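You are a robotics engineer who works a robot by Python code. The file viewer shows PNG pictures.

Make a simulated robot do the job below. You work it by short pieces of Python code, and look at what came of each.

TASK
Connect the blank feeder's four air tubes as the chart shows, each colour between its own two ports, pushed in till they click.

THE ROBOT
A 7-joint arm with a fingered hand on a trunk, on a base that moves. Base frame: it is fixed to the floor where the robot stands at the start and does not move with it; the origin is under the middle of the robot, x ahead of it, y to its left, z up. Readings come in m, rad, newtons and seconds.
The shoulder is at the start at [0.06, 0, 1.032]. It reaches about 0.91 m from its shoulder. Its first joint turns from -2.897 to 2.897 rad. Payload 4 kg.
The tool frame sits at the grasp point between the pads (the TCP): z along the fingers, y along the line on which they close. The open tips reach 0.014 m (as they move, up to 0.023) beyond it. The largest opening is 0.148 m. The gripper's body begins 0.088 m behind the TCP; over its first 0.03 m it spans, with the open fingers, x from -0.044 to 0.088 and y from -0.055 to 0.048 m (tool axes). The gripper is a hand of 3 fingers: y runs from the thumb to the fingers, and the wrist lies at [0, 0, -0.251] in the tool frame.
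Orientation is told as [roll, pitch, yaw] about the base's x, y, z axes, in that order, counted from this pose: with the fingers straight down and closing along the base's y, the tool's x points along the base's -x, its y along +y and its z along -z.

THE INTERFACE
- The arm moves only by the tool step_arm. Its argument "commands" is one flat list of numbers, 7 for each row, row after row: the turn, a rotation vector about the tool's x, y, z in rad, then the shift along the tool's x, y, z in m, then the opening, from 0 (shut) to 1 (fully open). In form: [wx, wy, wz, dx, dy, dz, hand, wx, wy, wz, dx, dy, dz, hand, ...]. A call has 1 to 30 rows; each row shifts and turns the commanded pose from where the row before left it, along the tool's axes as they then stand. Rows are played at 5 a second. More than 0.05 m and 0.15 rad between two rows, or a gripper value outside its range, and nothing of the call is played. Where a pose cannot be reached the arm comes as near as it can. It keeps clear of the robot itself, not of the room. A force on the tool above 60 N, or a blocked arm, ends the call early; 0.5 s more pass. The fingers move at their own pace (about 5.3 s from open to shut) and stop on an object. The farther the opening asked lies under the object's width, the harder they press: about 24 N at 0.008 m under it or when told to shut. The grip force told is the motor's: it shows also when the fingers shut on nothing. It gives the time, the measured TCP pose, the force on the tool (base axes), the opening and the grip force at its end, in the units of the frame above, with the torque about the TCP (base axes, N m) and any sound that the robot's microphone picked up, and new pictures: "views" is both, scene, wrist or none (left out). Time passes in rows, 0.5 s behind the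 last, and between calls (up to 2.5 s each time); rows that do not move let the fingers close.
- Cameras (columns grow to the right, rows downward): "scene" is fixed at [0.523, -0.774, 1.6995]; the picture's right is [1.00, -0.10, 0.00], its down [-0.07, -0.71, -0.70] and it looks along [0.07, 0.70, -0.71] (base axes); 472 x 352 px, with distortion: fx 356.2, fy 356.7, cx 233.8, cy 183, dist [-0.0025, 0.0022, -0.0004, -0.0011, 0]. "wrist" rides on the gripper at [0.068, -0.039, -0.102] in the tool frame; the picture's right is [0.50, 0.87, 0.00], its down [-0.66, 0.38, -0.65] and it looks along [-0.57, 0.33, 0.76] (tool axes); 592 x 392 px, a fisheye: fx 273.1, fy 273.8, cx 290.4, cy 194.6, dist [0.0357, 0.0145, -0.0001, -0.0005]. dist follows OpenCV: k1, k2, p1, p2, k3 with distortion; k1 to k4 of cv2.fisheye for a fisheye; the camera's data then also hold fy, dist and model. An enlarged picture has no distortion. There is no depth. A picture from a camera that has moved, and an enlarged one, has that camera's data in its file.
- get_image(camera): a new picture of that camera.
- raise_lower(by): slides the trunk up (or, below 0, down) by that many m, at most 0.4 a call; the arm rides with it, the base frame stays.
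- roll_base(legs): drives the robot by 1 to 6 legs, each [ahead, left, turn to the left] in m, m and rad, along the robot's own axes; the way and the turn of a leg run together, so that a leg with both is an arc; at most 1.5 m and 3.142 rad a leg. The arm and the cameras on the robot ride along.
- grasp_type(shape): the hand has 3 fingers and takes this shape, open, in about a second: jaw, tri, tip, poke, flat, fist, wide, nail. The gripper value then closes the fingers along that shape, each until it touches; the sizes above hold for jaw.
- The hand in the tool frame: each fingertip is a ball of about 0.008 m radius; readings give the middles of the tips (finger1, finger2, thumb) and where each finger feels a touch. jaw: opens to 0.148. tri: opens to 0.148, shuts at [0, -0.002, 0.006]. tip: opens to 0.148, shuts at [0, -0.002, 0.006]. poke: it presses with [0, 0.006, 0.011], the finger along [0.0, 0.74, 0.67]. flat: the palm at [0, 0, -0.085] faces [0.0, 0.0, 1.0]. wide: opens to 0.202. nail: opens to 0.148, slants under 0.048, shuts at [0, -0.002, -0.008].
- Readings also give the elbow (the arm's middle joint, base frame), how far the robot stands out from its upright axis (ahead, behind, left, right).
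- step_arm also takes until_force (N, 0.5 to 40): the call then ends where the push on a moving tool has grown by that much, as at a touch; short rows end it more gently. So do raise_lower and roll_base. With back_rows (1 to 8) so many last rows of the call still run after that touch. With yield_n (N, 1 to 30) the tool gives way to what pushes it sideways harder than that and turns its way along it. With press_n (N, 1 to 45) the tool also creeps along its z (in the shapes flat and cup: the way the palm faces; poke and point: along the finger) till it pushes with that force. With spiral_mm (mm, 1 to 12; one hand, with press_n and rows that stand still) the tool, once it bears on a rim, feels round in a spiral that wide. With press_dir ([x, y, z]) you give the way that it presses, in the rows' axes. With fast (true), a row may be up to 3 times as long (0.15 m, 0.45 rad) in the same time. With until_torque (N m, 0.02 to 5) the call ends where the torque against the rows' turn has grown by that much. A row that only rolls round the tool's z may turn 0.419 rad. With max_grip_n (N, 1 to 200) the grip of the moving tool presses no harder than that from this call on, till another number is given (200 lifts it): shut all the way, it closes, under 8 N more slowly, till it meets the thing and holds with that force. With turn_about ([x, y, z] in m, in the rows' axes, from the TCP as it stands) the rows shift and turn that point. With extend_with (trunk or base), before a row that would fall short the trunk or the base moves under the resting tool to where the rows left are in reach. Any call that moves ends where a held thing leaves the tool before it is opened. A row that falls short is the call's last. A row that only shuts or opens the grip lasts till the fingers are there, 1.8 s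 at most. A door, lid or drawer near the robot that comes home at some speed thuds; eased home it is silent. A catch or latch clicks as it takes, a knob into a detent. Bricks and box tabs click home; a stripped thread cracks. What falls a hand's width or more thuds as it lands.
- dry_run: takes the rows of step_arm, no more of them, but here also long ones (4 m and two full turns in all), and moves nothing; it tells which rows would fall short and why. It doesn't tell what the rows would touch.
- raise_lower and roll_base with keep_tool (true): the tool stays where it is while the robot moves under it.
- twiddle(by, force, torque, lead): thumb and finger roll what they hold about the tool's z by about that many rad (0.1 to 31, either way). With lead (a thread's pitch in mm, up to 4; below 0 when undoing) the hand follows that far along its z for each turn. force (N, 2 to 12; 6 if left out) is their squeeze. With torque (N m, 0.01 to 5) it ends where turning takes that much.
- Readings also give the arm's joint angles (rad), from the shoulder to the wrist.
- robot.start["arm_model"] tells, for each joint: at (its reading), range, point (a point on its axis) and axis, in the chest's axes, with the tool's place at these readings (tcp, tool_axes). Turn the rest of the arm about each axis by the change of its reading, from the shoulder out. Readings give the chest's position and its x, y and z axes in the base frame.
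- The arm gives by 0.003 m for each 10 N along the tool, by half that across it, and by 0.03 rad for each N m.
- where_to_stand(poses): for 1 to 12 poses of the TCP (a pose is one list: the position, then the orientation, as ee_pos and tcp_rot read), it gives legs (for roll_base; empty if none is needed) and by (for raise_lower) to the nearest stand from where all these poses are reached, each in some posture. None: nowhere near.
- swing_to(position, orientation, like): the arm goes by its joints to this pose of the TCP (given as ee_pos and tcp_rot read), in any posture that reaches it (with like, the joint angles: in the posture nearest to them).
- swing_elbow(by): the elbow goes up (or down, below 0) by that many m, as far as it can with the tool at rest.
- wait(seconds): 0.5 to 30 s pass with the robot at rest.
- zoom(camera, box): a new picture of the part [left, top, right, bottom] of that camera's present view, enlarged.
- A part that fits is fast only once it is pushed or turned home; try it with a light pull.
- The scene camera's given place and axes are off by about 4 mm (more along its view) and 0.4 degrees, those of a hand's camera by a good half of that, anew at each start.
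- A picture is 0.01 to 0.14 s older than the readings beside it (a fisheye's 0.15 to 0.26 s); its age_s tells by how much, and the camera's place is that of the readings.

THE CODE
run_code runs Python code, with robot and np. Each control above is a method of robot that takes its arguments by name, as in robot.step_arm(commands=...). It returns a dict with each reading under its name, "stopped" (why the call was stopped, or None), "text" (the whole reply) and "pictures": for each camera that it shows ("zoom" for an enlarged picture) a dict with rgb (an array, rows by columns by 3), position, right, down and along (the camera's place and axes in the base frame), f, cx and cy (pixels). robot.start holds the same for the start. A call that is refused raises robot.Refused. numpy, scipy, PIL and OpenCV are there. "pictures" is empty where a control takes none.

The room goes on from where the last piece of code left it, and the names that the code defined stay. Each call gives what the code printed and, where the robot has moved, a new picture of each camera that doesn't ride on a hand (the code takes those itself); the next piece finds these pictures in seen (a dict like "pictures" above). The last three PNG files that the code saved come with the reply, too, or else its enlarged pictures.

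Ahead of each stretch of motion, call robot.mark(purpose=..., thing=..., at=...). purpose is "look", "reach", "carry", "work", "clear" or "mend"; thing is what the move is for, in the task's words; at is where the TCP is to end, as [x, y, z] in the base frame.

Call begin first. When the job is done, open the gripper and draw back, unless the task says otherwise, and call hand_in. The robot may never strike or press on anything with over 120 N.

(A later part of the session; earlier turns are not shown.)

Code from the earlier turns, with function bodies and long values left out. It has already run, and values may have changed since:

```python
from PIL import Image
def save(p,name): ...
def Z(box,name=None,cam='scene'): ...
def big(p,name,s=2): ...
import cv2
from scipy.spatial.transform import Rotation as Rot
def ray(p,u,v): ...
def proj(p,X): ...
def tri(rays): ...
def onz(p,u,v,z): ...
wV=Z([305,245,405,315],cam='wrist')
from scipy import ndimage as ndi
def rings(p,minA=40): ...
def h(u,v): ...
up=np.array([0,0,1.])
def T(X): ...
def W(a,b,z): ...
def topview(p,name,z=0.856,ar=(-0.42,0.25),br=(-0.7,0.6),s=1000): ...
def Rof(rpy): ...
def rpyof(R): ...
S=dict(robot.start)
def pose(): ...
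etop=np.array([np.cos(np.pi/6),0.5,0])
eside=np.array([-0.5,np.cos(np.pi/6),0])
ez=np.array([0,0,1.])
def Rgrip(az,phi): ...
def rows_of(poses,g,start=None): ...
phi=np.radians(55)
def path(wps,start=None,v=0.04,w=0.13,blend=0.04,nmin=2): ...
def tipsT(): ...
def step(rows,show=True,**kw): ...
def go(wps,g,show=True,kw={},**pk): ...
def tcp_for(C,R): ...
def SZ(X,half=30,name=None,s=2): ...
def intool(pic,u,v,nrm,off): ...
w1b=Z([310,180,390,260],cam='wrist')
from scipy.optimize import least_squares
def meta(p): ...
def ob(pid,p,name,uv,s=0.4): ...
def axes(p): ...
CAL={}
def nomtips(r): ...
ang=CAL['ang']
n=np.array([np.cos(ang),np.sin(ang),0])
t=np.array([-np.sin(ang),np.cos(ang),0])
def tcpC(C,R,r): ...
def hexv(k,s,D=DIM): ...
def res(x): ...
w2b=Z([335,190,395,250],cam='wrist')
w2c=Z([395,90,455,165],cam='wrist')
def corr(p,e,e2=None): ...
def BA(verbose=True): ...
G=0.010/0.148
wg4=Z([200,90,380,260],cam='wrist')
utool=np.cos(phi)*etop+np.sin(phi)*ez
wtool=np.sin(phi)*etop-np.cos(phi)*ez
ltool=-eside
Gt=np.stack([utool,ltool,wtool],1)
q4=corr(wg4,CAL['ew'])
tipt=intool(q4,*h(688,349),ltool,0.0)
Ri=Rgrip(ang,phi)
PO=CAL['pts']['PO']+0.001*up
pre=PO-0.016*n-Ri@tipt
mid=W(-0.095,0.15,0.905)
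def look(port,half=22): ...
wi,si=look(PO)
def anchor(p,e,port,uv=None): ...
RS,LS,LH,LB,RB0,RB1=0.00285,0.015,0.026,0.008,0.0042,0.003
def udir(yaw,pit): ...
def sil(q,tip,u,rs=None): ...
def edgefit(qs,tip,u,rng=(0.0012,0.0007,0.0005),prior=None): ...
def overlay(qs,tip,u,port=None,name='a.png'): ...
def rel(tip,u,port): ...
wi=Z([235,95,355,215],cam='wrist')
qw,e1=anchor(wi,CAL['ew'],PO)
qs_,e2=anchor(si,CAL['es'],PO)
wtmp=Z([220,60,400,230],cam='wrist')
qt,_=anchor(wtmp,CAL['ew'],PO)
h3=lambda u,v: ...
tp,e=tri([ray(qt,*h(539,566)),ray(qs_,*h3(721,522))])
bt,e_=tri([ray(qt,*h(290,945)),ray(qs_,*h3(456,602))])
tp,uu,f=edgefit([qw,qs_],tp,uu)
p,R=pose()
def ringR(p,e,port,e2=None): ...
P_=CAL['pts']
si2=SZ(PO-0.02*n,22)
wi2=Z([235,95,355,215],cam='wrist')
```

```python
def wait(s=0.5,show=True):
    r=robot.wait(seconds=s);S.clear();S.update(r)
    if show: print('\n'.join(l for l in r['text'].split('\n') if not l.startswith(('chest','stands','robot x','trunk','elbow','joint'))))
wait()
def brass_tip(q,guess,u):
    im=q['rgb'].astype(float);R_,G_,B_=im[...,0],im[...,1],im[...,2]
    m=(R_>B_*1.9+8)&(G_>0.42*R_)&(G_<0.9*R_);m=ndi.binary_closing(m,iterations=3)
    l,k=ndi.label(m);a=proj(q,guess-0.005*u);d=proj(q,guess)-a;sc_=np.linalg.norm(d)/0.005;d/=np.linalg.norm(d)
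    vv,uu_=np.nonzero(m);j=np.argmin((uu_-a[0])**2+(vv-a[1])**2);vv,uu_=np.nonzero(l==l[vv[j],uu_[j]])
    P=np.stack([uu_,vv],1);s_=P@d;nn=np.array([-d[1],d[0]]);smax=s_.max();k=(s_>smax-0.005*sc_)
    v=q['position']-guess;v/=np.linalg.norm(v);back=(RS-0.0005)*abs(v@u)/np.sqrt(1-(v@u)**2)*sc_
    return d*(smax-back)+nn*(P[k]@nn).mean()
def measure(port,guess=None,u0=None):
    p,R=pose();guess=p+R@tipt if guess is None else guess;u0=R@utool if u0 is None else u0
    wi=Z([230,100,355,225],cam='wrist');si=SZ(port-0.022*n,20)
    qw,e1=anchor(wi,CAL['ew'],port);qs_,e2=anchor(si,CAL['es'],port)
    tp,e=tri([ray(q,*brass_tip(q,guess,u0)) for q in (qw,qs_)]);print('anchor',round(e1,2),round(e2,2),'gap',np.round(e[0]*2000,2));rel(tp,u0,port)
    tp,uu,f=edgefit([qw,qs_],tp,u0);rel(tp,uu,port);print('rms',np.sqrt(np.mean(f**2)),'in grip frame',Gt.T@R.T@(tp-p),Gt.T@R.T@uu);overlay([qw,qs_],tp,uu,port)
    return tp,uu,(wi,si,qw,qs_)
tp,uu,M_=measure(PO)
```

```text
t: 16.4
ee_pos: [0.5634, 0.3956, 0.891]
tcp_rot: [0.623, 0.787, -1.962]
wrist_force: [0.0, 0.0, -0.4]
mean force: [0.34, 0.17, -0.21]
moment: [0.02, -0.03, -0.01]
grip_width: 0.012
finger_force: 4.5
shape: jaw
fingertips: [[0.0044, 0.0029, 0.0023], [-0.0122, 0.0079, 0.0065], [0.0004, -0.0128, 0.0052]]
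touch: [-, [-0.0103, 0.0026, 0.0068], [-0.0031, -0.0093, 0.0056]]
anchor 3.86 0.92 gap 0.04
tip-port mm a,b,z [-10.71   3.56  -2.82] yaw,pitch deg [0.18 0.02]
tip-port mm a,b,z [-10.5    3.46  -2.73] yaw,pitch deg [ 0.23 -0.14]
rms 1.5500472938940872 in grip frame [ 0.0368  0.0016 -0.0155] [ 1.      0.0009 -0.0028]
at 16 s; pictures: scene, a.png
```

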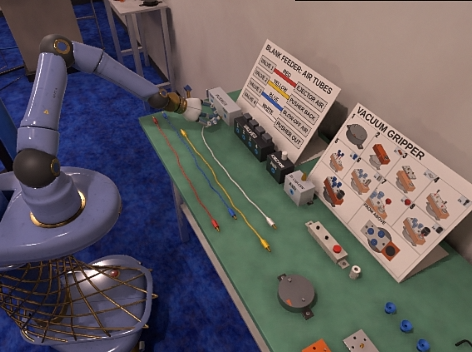

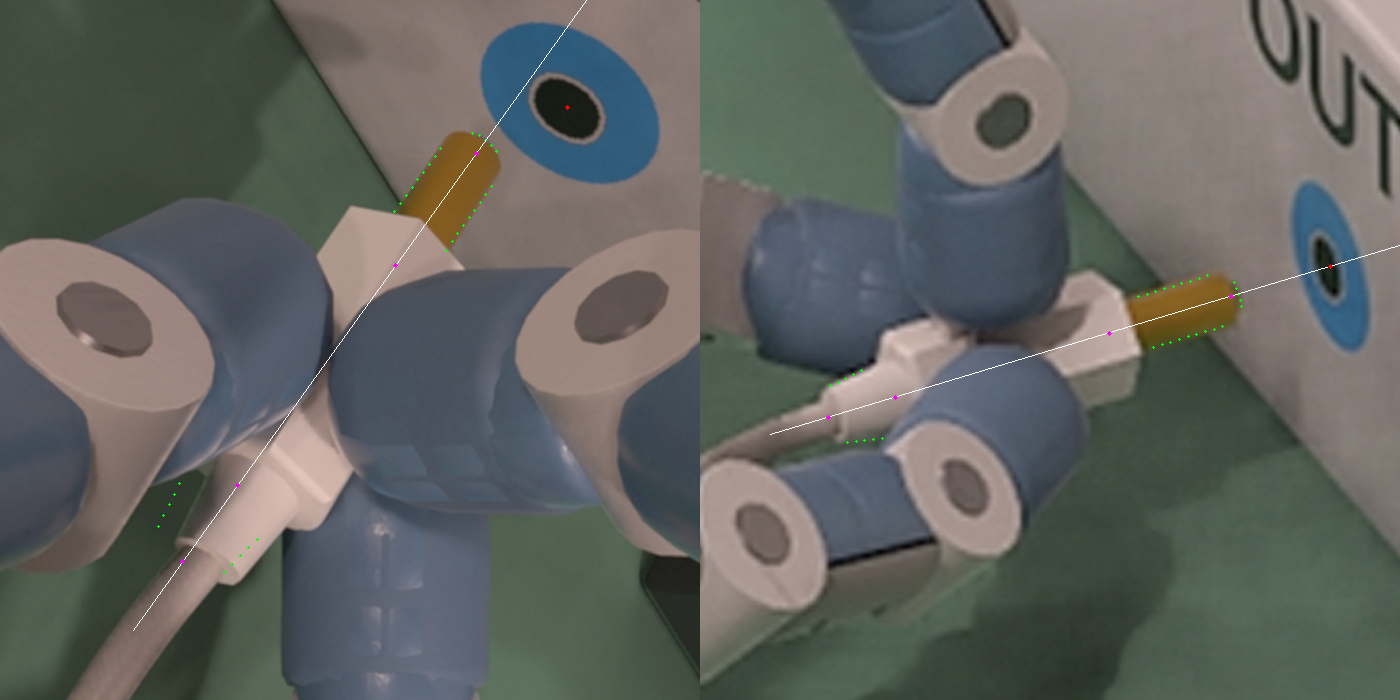

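```python
LS=0.014;RB1=0.0032
def edgescore(qs,tip,u,gims):
    s=0
    for q,(gx,gy) in zip(qs,gims):
        for X,d,k in sil(q,tip,u):
            if k==2: continue
            a=proj(q,X);b=proj(q,X+1e-4*d)-a;b/=np.linalg.norm(b);i,j=int(round(a[1])),int(round(a[0]))
            if 0<=i<gx.shape[0] and 0<=j<gx.shape[1]: s+=min(8,np.linalg.norm(-b[1]*gx[i,j]+b[0]*gy[i,j]))
    return s
def grads(q,sg=1.5):
    im=q['rgb'].astype(float);return ndi.gaussian_filter(im,(sg,sg,0),order=(0,1,0)),ndi.gaussian_filter(im,(sg,sg,0),order=(1,0,0))
def coarse(qs,tip,u0,span=9):
    gs=[grads(q) for q in qs];y0,p0=np.arctan2(u0[1],u0[0]),np.arcsin(u0[2]);g=np.radians(np.arange(-span,span+.1,0.75))
    return max(((edgescore(qs,tip,udir(y0+a,p0+b),gs),i,udir(y0+a,p0+b)) for i,(a,b) in enumerate((a,b) for a in g for b in g)))[2]
def measure(port,guess=None,u0=None):
    p,R=pose();guess=p+R@tipt if guess is None else guess;u0=R@utool if u0 is None else u0
    wi=Z([230,100,355,225],cam='wrist');si=SZ(port-0.022*n,20)
    qw,e1=anchor(wi,CAL['ew'],port);qs_,e2=anchor(si,CAL['es'],port)
    sh=qw['position']-corr(wi,CAL['ew'])['position'];guess=guess+sh
    tp,e=tri([ray(q,*brass_tip(q,guess,u0)) for q in (qw,qs_)]);print('anchor',np.round(1000*np.array([sh@n,sh@t,sh[2]]),1),round(e2,2),'gap',np.round(e[0]*2000,2))
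    u1=coarse([qw,qs_],tp,u0);rel(tp,u1,port)
    tp,uu,f=edgefit([qw,qs_],tp,u1,rng=(0.0007,0.0005,0.0005));rel(tp,uu,port);print('rms',round(np.sqrt(np.mean(f**2)),2),'in grip frame',Gt.T@R.T@(tp-sh-p),Gt.T@R.T@uu);overlay([qw,qs_],tp,uu,port)
    return tp,uu,(wi,si,qw,qs_)
tp,uu,M_=measure(PO)
print([Gt.T@x for x in tipsT()])
```

```text
anchor [ 1.8  3.4 -0.4] 0.93 gap 0.0
tip-port mm a,b,z [-10.74   3.54  -2.83] yaw,pitch deg [ 0.18 -3.73]
tip-port mm a,b,z [-10.45   3.5   -3.  ] yaw,pitch deg [ 0.88 -2.85]
rms 1.28 in grip frame [ 0.0351 -0.0018 -0.0154] [ 0.9987  0.0122 -0.05  ]
[array([ 0.0049, -0.0003,  0.003 ]), array([ 0.0015, -0.0129, -0.0091]), array([ 0.0008,  0.0113, -0.0079])]
at 16 s; pictures: a.png
```

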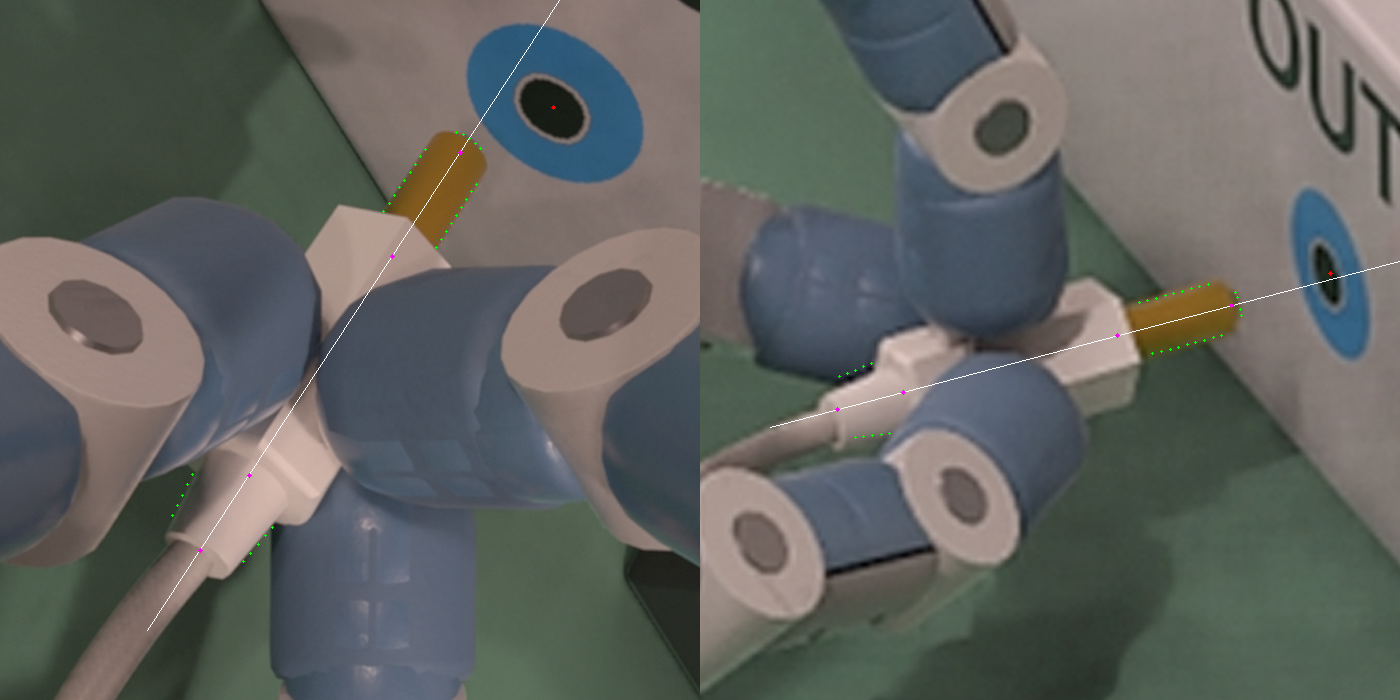

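```python
RB0,RB1,RS=0.0038,0.0029,0.00275
tp,uu,M_=measure(PO)
def align(tp,uu,port,a,g,rot=True,N=3,hold=2,**kw):
    p,R=pose();ax=np.cross(uu,n) if rot else np.zeros(3);ps=[]
    for f in list(np.sin(np.linspace(0,np.pi/2,N+1)[1:]))+[1]*hold:
        Q=Rot.from_rotvec(ax*f).as_matrix();tq=tp+f*(port+a*n-tp);ps.append((tq+Q@(p-tp),Q@R))
    return step(rows_of(ps,g),**kw)
p,R=pose();tipt=Gt@np.array([0.0351,-0.0018,-0.0154])
robot.mark(purpose='carry',thing='white tube, left end',at=(p+PO-tp).tolist())
align(tp,uu,PO,-0.003,G)
tp,uu,M_=measure(PO)
```

```text
anchor [ 1.8  3.4 -0.4] 0.92 gap 0.05
tip-port mm a,b,z [-10.7    3.55  -2.8 ] yaw,pitch deg [ 0.93 -2.23]
tip-port mm a,b,z [-10.45   3.57  -2.91] yaw,pitch deg [ 1.45 -2.09]
rms 1.84 in grip frame [ 0.0351 -0.0017 -0.0153] [ 0.9991  0.0221 -0.0367]
t: 17.5
ee_pos: [0.5714, 0.3963, 0.8917]
tcp_rot: [0.661, 0.812, -1.961]
wrist_force: [0.5, 0.1, -0.2]
mean force: [0.21, -0.36, -0.27]
moment: [-0.02, 0.01, -0.01]
grip_width: 0.0133
finger_force: 3.9
shape: jaw
fingertips: [[0.0081, 0.0037, 0.0026], [-0.0122, 0.0079, 0.0065], [-0.0001, -0.0146, 0.0046]]
touch: [-, [-0.0099, 0.003, 0.0057], [-0.0028, -0.0087, 0.0059]]
joint angles: [-1.497, 0.935, -0.951, 1.878, 2.831, 0.283, -0.983]
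joints allow a turn about the tool's z of: [4.014, -3.491]
Traceback (most recent call last):
  File "code25", line 12, in <module>
    tp,uu,M_=measure(PO)
             ~~~~~~~^^^^
  File "code24", line 19, in measure
    qw,e1=anchor(wi,CAL['ew'],port);qs_,e2=anchor(si,CAL['es'],port)
          ~~~~~~^^^^^^^^^^^^^^^^^^^
  File "code21", line 5, in anchor
    c=[x for x in rings(p) if x[3]>0.08*x[2]];c=min(c,key=lambda x:np.hypot(x[0]-pr[0],x[1]-pr[1]))
                                                ~~~^^^^^^^^^^^^^^^^^^^^^^^^^^^^^^^^^^^^^^^^^^^^^^^^
ValueError: min() iterable argument is empty
at 18 s; pictures: scene, a.png
```

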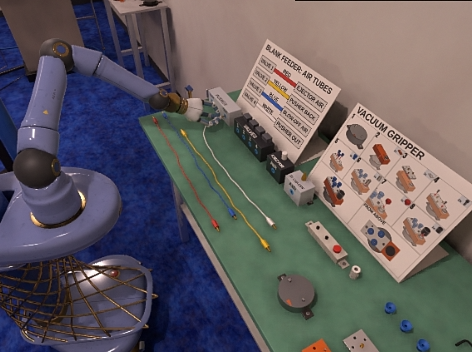

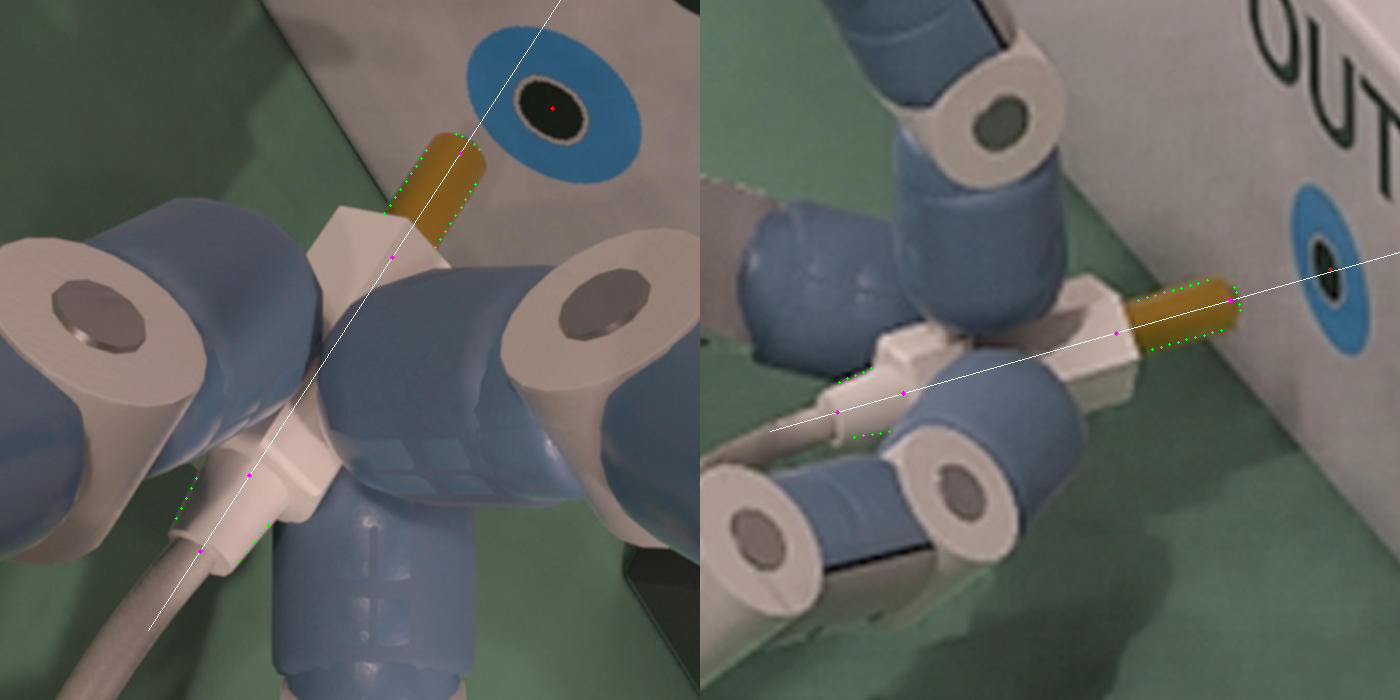

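```python
def anchor(p,e,port,uv=None):
    q=corr(p,e);pos0=q['position'].copy()
    im=p['rgb'].astype(float);R_,G_,B_=im[...,0],im[...,1],im[...,2]
    m=(B_>R_*1.75)&(G_>R_*1.35)&(B_>G_+8)&(G_>0.58*B_)&(B_>55)
    l,k=ndi.label(m)
    def plane(P):
        d=((P[:,0]-q['cx'])/q['f'])[:,None]*q['right']+((P[:,1]-q['cy'])/q['f'])[:,None]*q['down']+q['along']
        X=q['position']+d*(((port-q['position'])@n)/(d@n))[:,None]-port;return np.stack([X@t,X[:,2]],1)
    best=None
    for i in range(1,k+1):
        vv,u_=np.nonzero(l==i)
        if len(vv)<40: continue
        c=np.linalg.norm(plane(np.stack([u_,vv],1).astype(float)),axis=1);sc_=(c<0.013).sum()
        if best is None or sc_>best[0]: best=(sc_,i)
    vv,u_=np.nonzero(l==best[1]);hull=cv2.convexHull(np.stack([u_,vv],1).astype('i4'))[:,0].astype(float)
    H=plane(hull)
    s=least_squares(lambda x:(np.linalg.norm(H-x[:2],axis=1)-x[2])/0.0002,np.r_[H.mean(0),0.009],x_scale=.001,loss='cauchy')
    c=s.x
    # sub-pixel: blueness edge along rays
    bl=ndi.gaussian_filter(B_-R_,0.6);E=[]
    for a in np.linspace(0,2*np.pi,72,endpoint=False):
        rr=np.linspace(0.0068,0.0122,55);P=np.array([proj(q,port+(c[0]+r*np.cos(a))*t+(c[1]+r*np.sin(a))*up) for r in rr])
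        v=ndi.map_coordinates(bl,[P[:,1],P[:,0]],order=1);E.append((a,v,rr))
    hi=np.median([v[:8].mean() for a,v,rr in E]);lo=np.median([v[-8:].mean() for a,v,rr in E]);H=[]
    for a,v,rr in E:
        vi,vo=v[:8].mean(),v[-8:].mean()
        if vi<lo+0.5*(hi-lo) or abs(vo-lo)>0.2*(hi-lo): continue
        r=rr[0]+(rr[1]-rr[0])*(np.clip((v-vo)/(vi-vo),0,1).sum()-0.5);H.append((c[0]+r*np.cos(a),c[1]+r*np.sin(a)))
    H=np.array(H)
    s=least_squares(lambda x:np.r_[(np.linalg.norm(H-x[:2],axis=1)-x[2])/0.00015],c,x_scale=.001,loss='cauchy');c=s.x
    X=port+c[0]*t+c[1]*up;d1=(X-pos0)/np.linalg.norm(X-pos0);D=np.linalg.norm(port-pos0)
    q['position']=port-d1*D;q['ringr']=c[2]*D/np.linalg.norm(X-pos0);q['nring']=len(H)
    return q,np.linalg.norm(q['position']-pos0)*1000
tp,uu,M_=measure(PO);print([(q['ringr'],q['nring']) for q in M_[2:]])
```

```text
anchor [ 2.2  4.3 -0.7] 1.03 gap 0.22
tip-port mm a,b,z [-2.96  0.55 -0.39] yaw,pitch deg [0.93 1.35]
tip-port mm a,b,z [-2.4   0.55 -0.43] yaw,pitch deg [0.55 0.36]
rms 1.82 in grip frame [ 0.0346 -0.0024 -0.0145] [ 0.999   0.0327 -0.0303]
[(np.float64(0.009290846330996238), 61), (np.float64(0.009487259104192437), 64)]
at 18 s; pictures: a.png
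```

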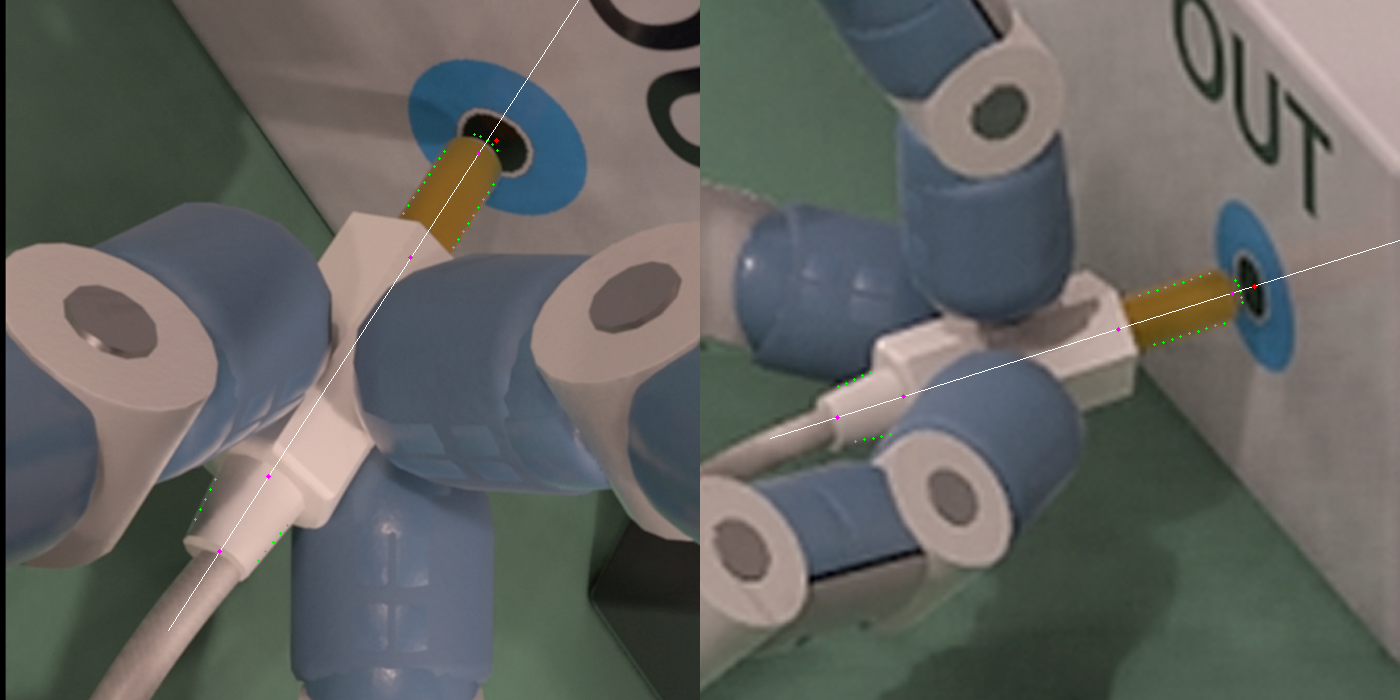

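```python
p,R=pose();d=PO-tp;lat=d-(d@n)*n
robot.mark(purpose='work',thing='white tube into PUSHER OUT',at=(p+d+0.014*n).tolist())
ps=[(p+lat+0.001*n,R)]+[(p+lat+s_*n,R) for s_ in np.arange(0.003,0.0131,0.002)]
r=step(rows_of(ps,G),until_force=3.0)
print((pose()[0]-p)@n)
def view(port,name='a.png'):
    w=Z([230,100,355,225],cam='wrist');s=SZ(port-0.022*n,16)
    a=cv2.resize(w['rgb'],(700,700),interpolation=cv2.INTER_CUBIC);b=cv2.resize(s['rgb'],(938,700),interpolation=cv2.INTER_CUBIC)[:,100:800]
    Image.fromarray(np.uint8(255*(np.hstack([a,b])/255.)**0.8)).save(name);return w,s
_=view(PO)
```

```text
t: 19.4
ee_pos: [0.5782, 0.3989, 0.8908]
tcp_rot: [0.662, 0.815, -1.961]
wrist_force: [0.3, -0.5, 1.2]
moment: [0.01, 0.02, -0.01]
grip_width: 0.0133
finger_force: 6.4
shape: jaw
fingertips: [[0.005, 0.003, 0.0016], [-0.0122, 0.0079, 0.0065], [-0.0002, -0.0138, 0.0053]]
touch: [-, [-0.0103, 0.0032, 0.0065], [-0.0032, -0.0093, 0.006]]
joint angles: [-1.51, 0.988, -1.002, 1.848, 2.681, 0.297, -0.791]
joints allow a turn about the tool's z of: [4.014, -3.665]
stopped in row 7: the force on the tool changed by as much as was asked; the commanded pose now lies on the row's line, as far along as the tool got
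0.007278588915054757
at 19 s; pictures: scene, a.png
```

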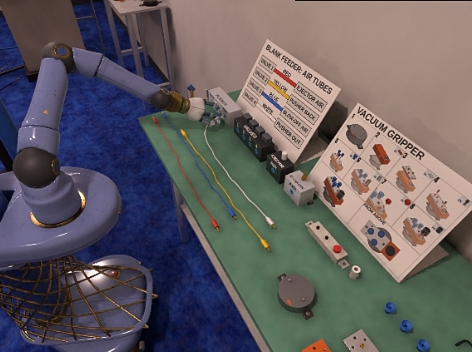

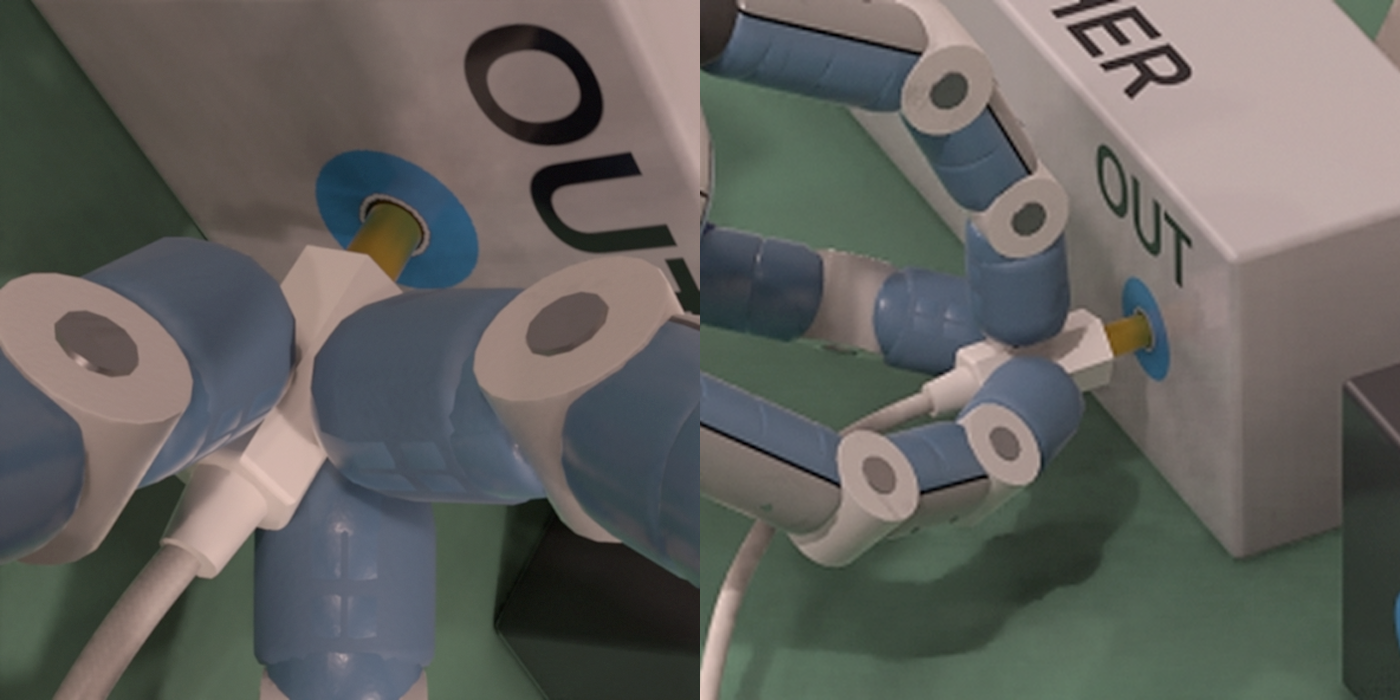

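```python
p,R=pose();G2=0.004/0.148
r=step(rows_of([(p,R)]*3,G2))
_=view(PO)
```

```text
t: 20.5
ee_pos: [0.5788, 0.3973, 0.8918]
tcp_rot: [0.662, 0.815, -1.961]
wrist_force: [0.9, -1.1, 0.9]
mean force: [-0.14, -0.23, 0.5]
moment: [0.03, 0.0, 0.0]
grip_width: 0.012
finger_force: 0.0
shape: jaw
fingertips: [[0.0019, 0.0016, 0.0001], [-0.0079, 0.0035, 0.0037], [-0.0001, -0.0088, 0.0026]]
joint angles: [-1.511, 0.986, -1.004, 1.848, 2.681, 0.295, -0.791]
joints allow a turn about the tool's z of: [4.014, -3.665]
at 21 s; pictures: scene, a.png
```

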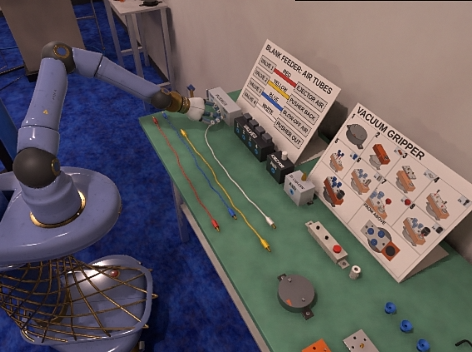

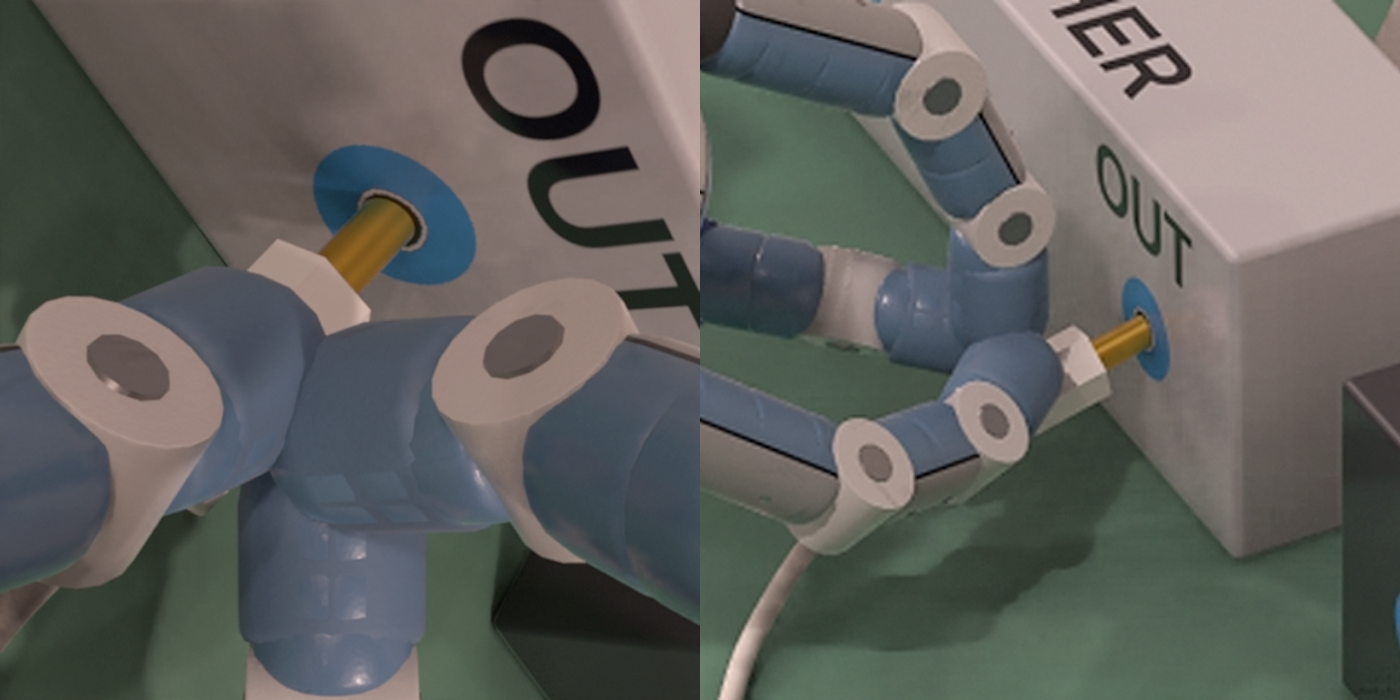

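```python
wait(0.5)
wv,sv=view(PO)
wbig=Z([170,90,370,290],cam='wrist');big(wbig,'b.png')
sbig=SZ(PO-0.035*n,25,'c.png',3)
```

```text
t: 21.0
ee_pos: [0.5786, 0.3977, 0.8918]
tcp_rot: [0.662, 0.815, -1.961]
wrist_force: [0.4, -1.3, 0.6]
mean force: [-0.16, -0.3, 0.96]
moment: [-0.02, -0.01, 0.0]
grip_width: 0.0067
finger_force: 3.3
shape: jaw
fingertips: [[0.0055, 0.0026, 0.0038], [-0.0075, 0.0057, 0.0053], [0.0001, -0.0097, 0.0053]]
touch: [-, [-0.0069, 0.0029, 0.0121], [-0.002, -0.0063, 0.0087]]
at 21 s; pictures: scene, a.png, b.png, c.png
```

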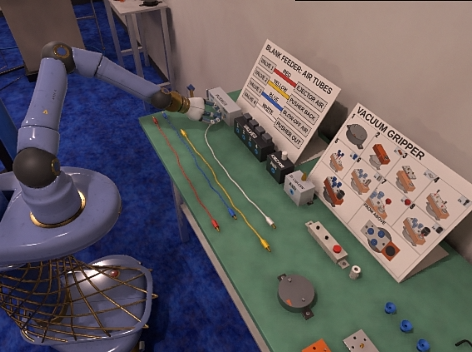

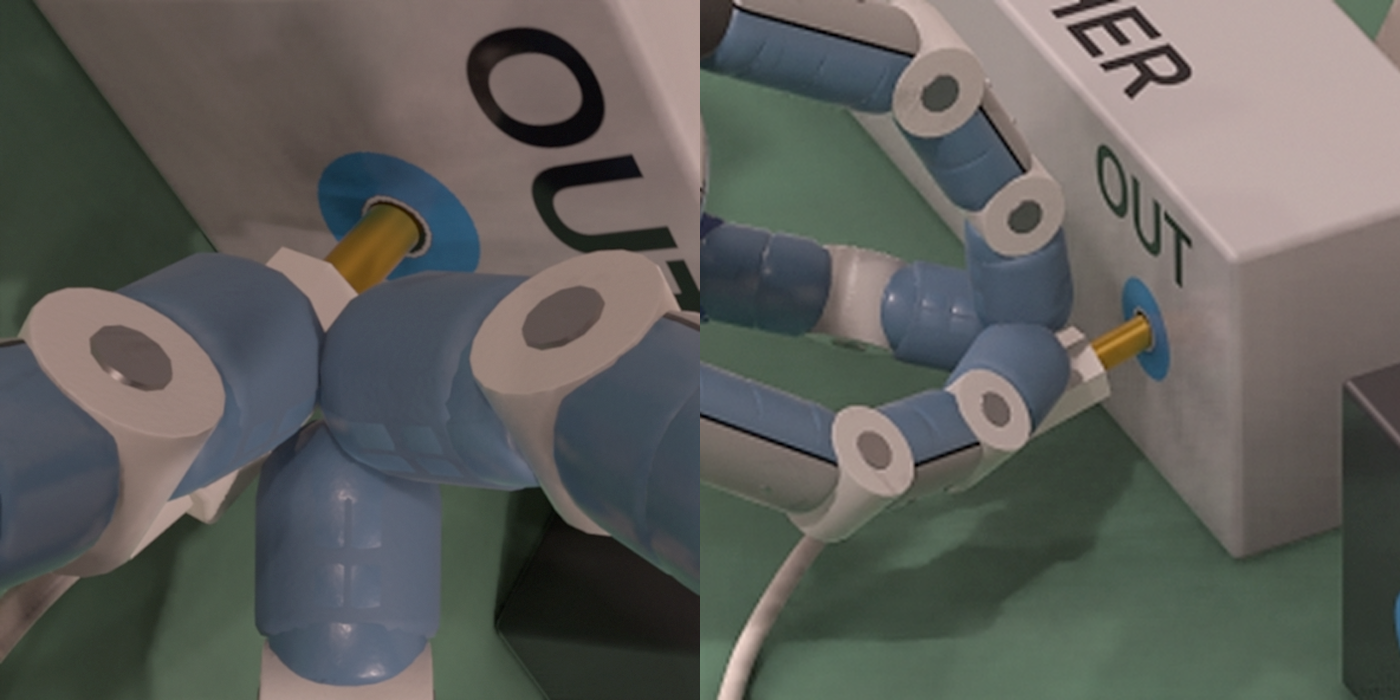

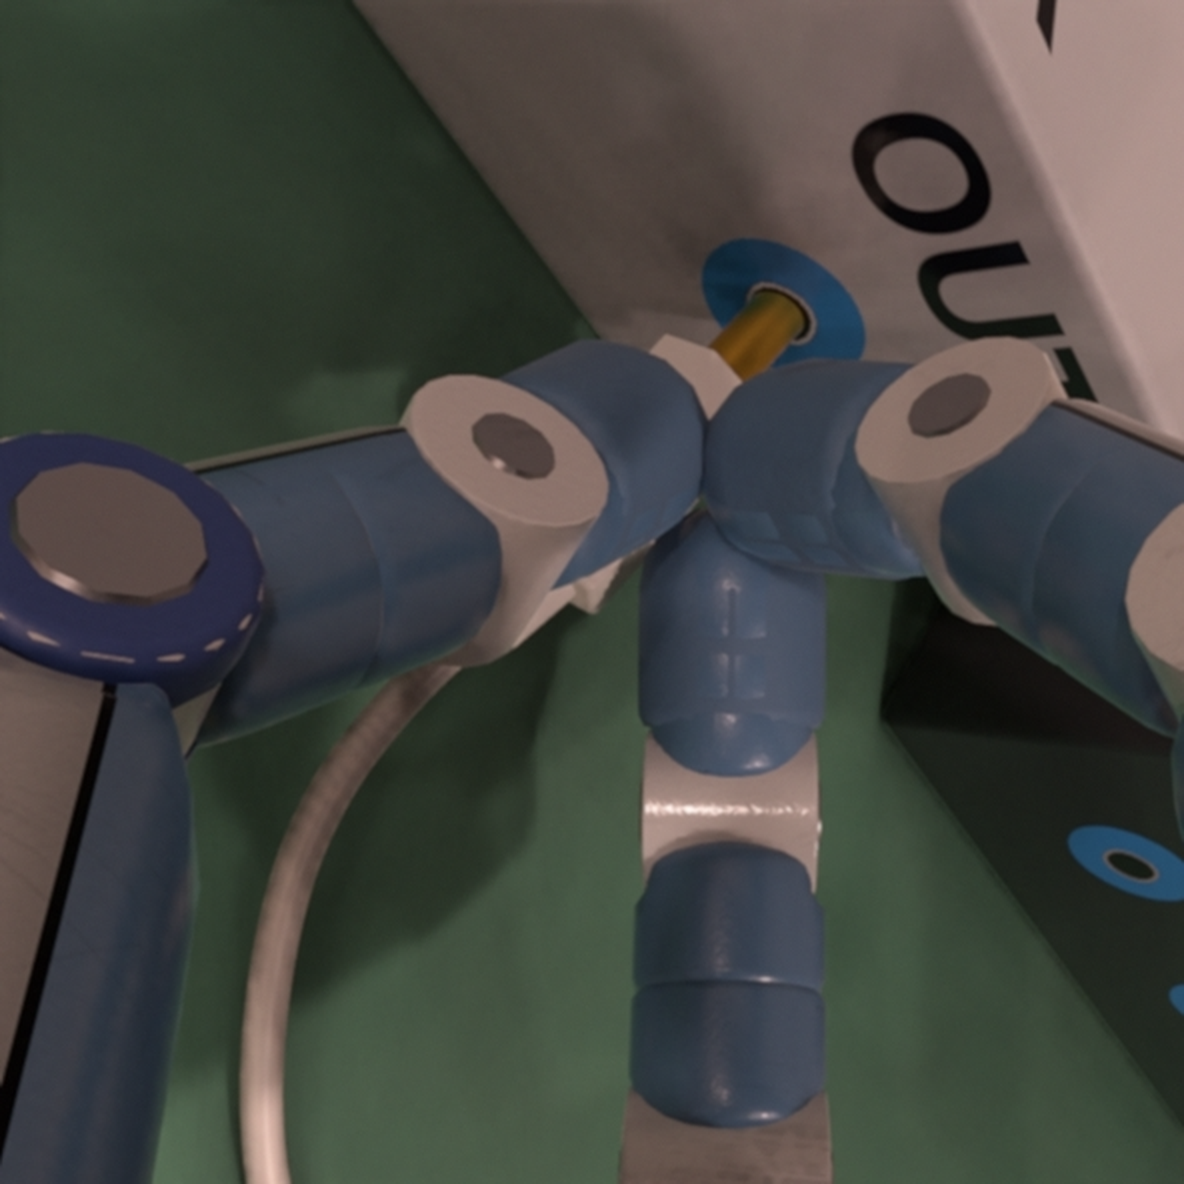

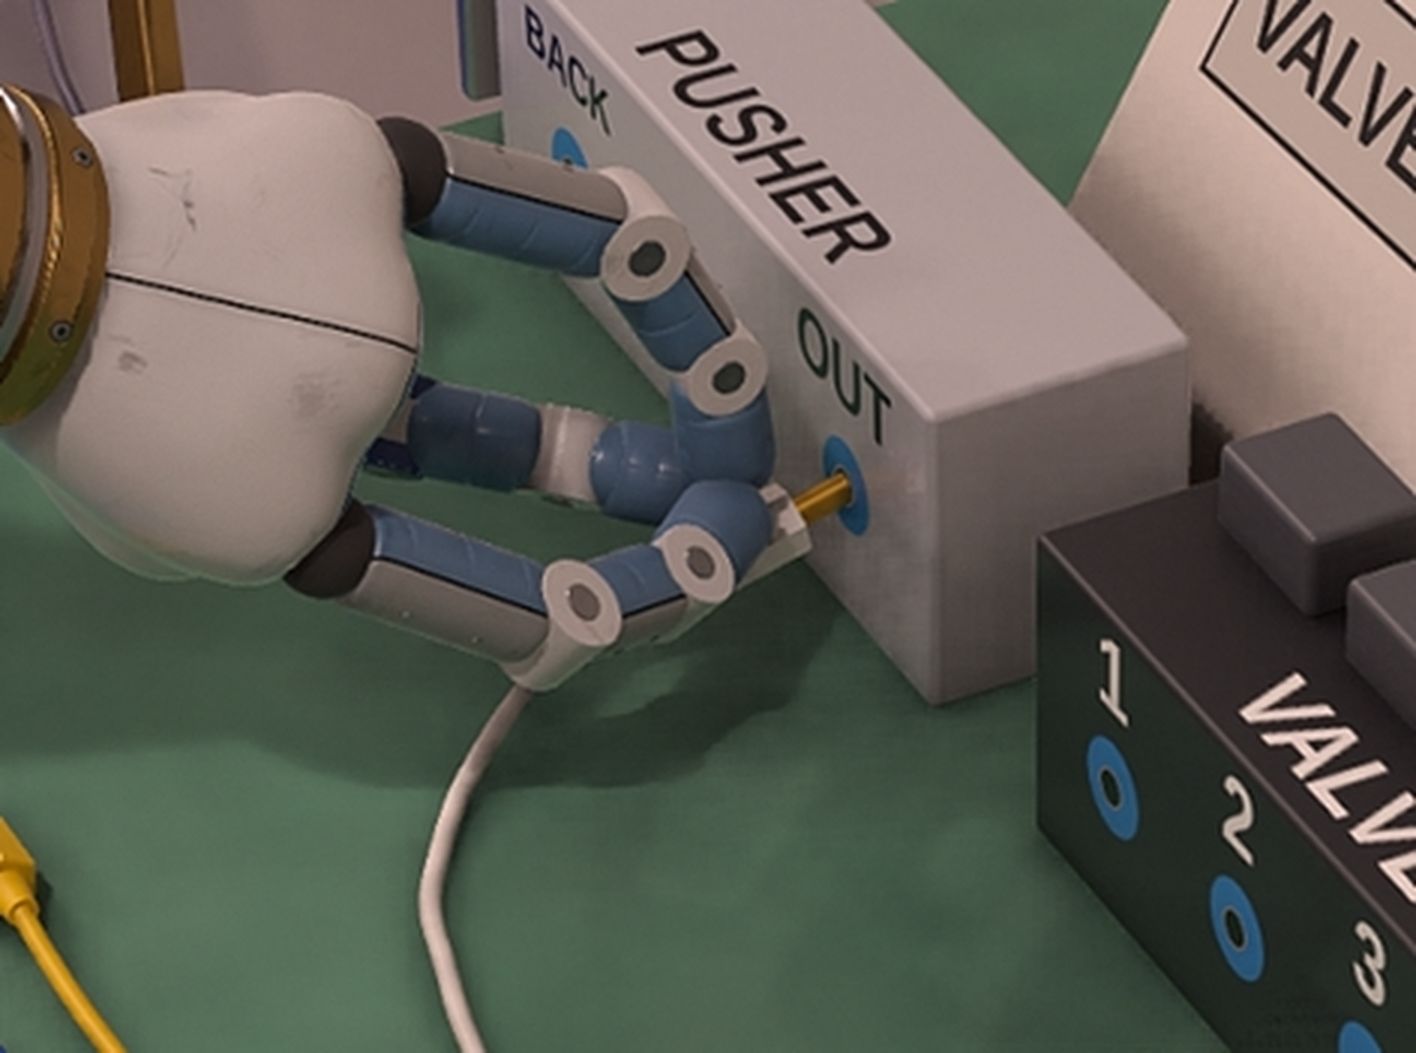

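```python
p,R=pose();GO=0.025/0.148
robot.mark(purpose='mend',thing='white tube, left end',at=(p-0.012*up).tolist())
r=step(rows_of([(p+0.0005*up,R)]*2+[(p-0.001*n,R)]*4,GO))
wv,sv=view(PO)
big(wv,'b.png');big(sv,'c.png',3)
```

```text
t: 23.2
ee_pos: [0.5772, 0.3982, 0.8912]
tcp_rot: [0.662, 0.812, -1.961]
wrist_force: [0.5, -0.1, -0.6]
mean force: [-0.06, -0.44, 0.11]
moment: [-0.03, 0.01, 0.0]
grip_width: 0.025
finger_force: 0.0
shape: jaw
fingertips: [[0.0188, 0.0106, 0.0059], [-0.0184, 0.0097, 0.0065], [0.0001, -0.0212, 0.0065]]
joint angles: [-1.527, 1.002, -1.026, 1.854, 2.641, 0.305, -0.735]
joints allow a turn about the tool's z of: [4.014, -3.665]
at 23 s; pictures: scene, a.png, b.png, c.png
```

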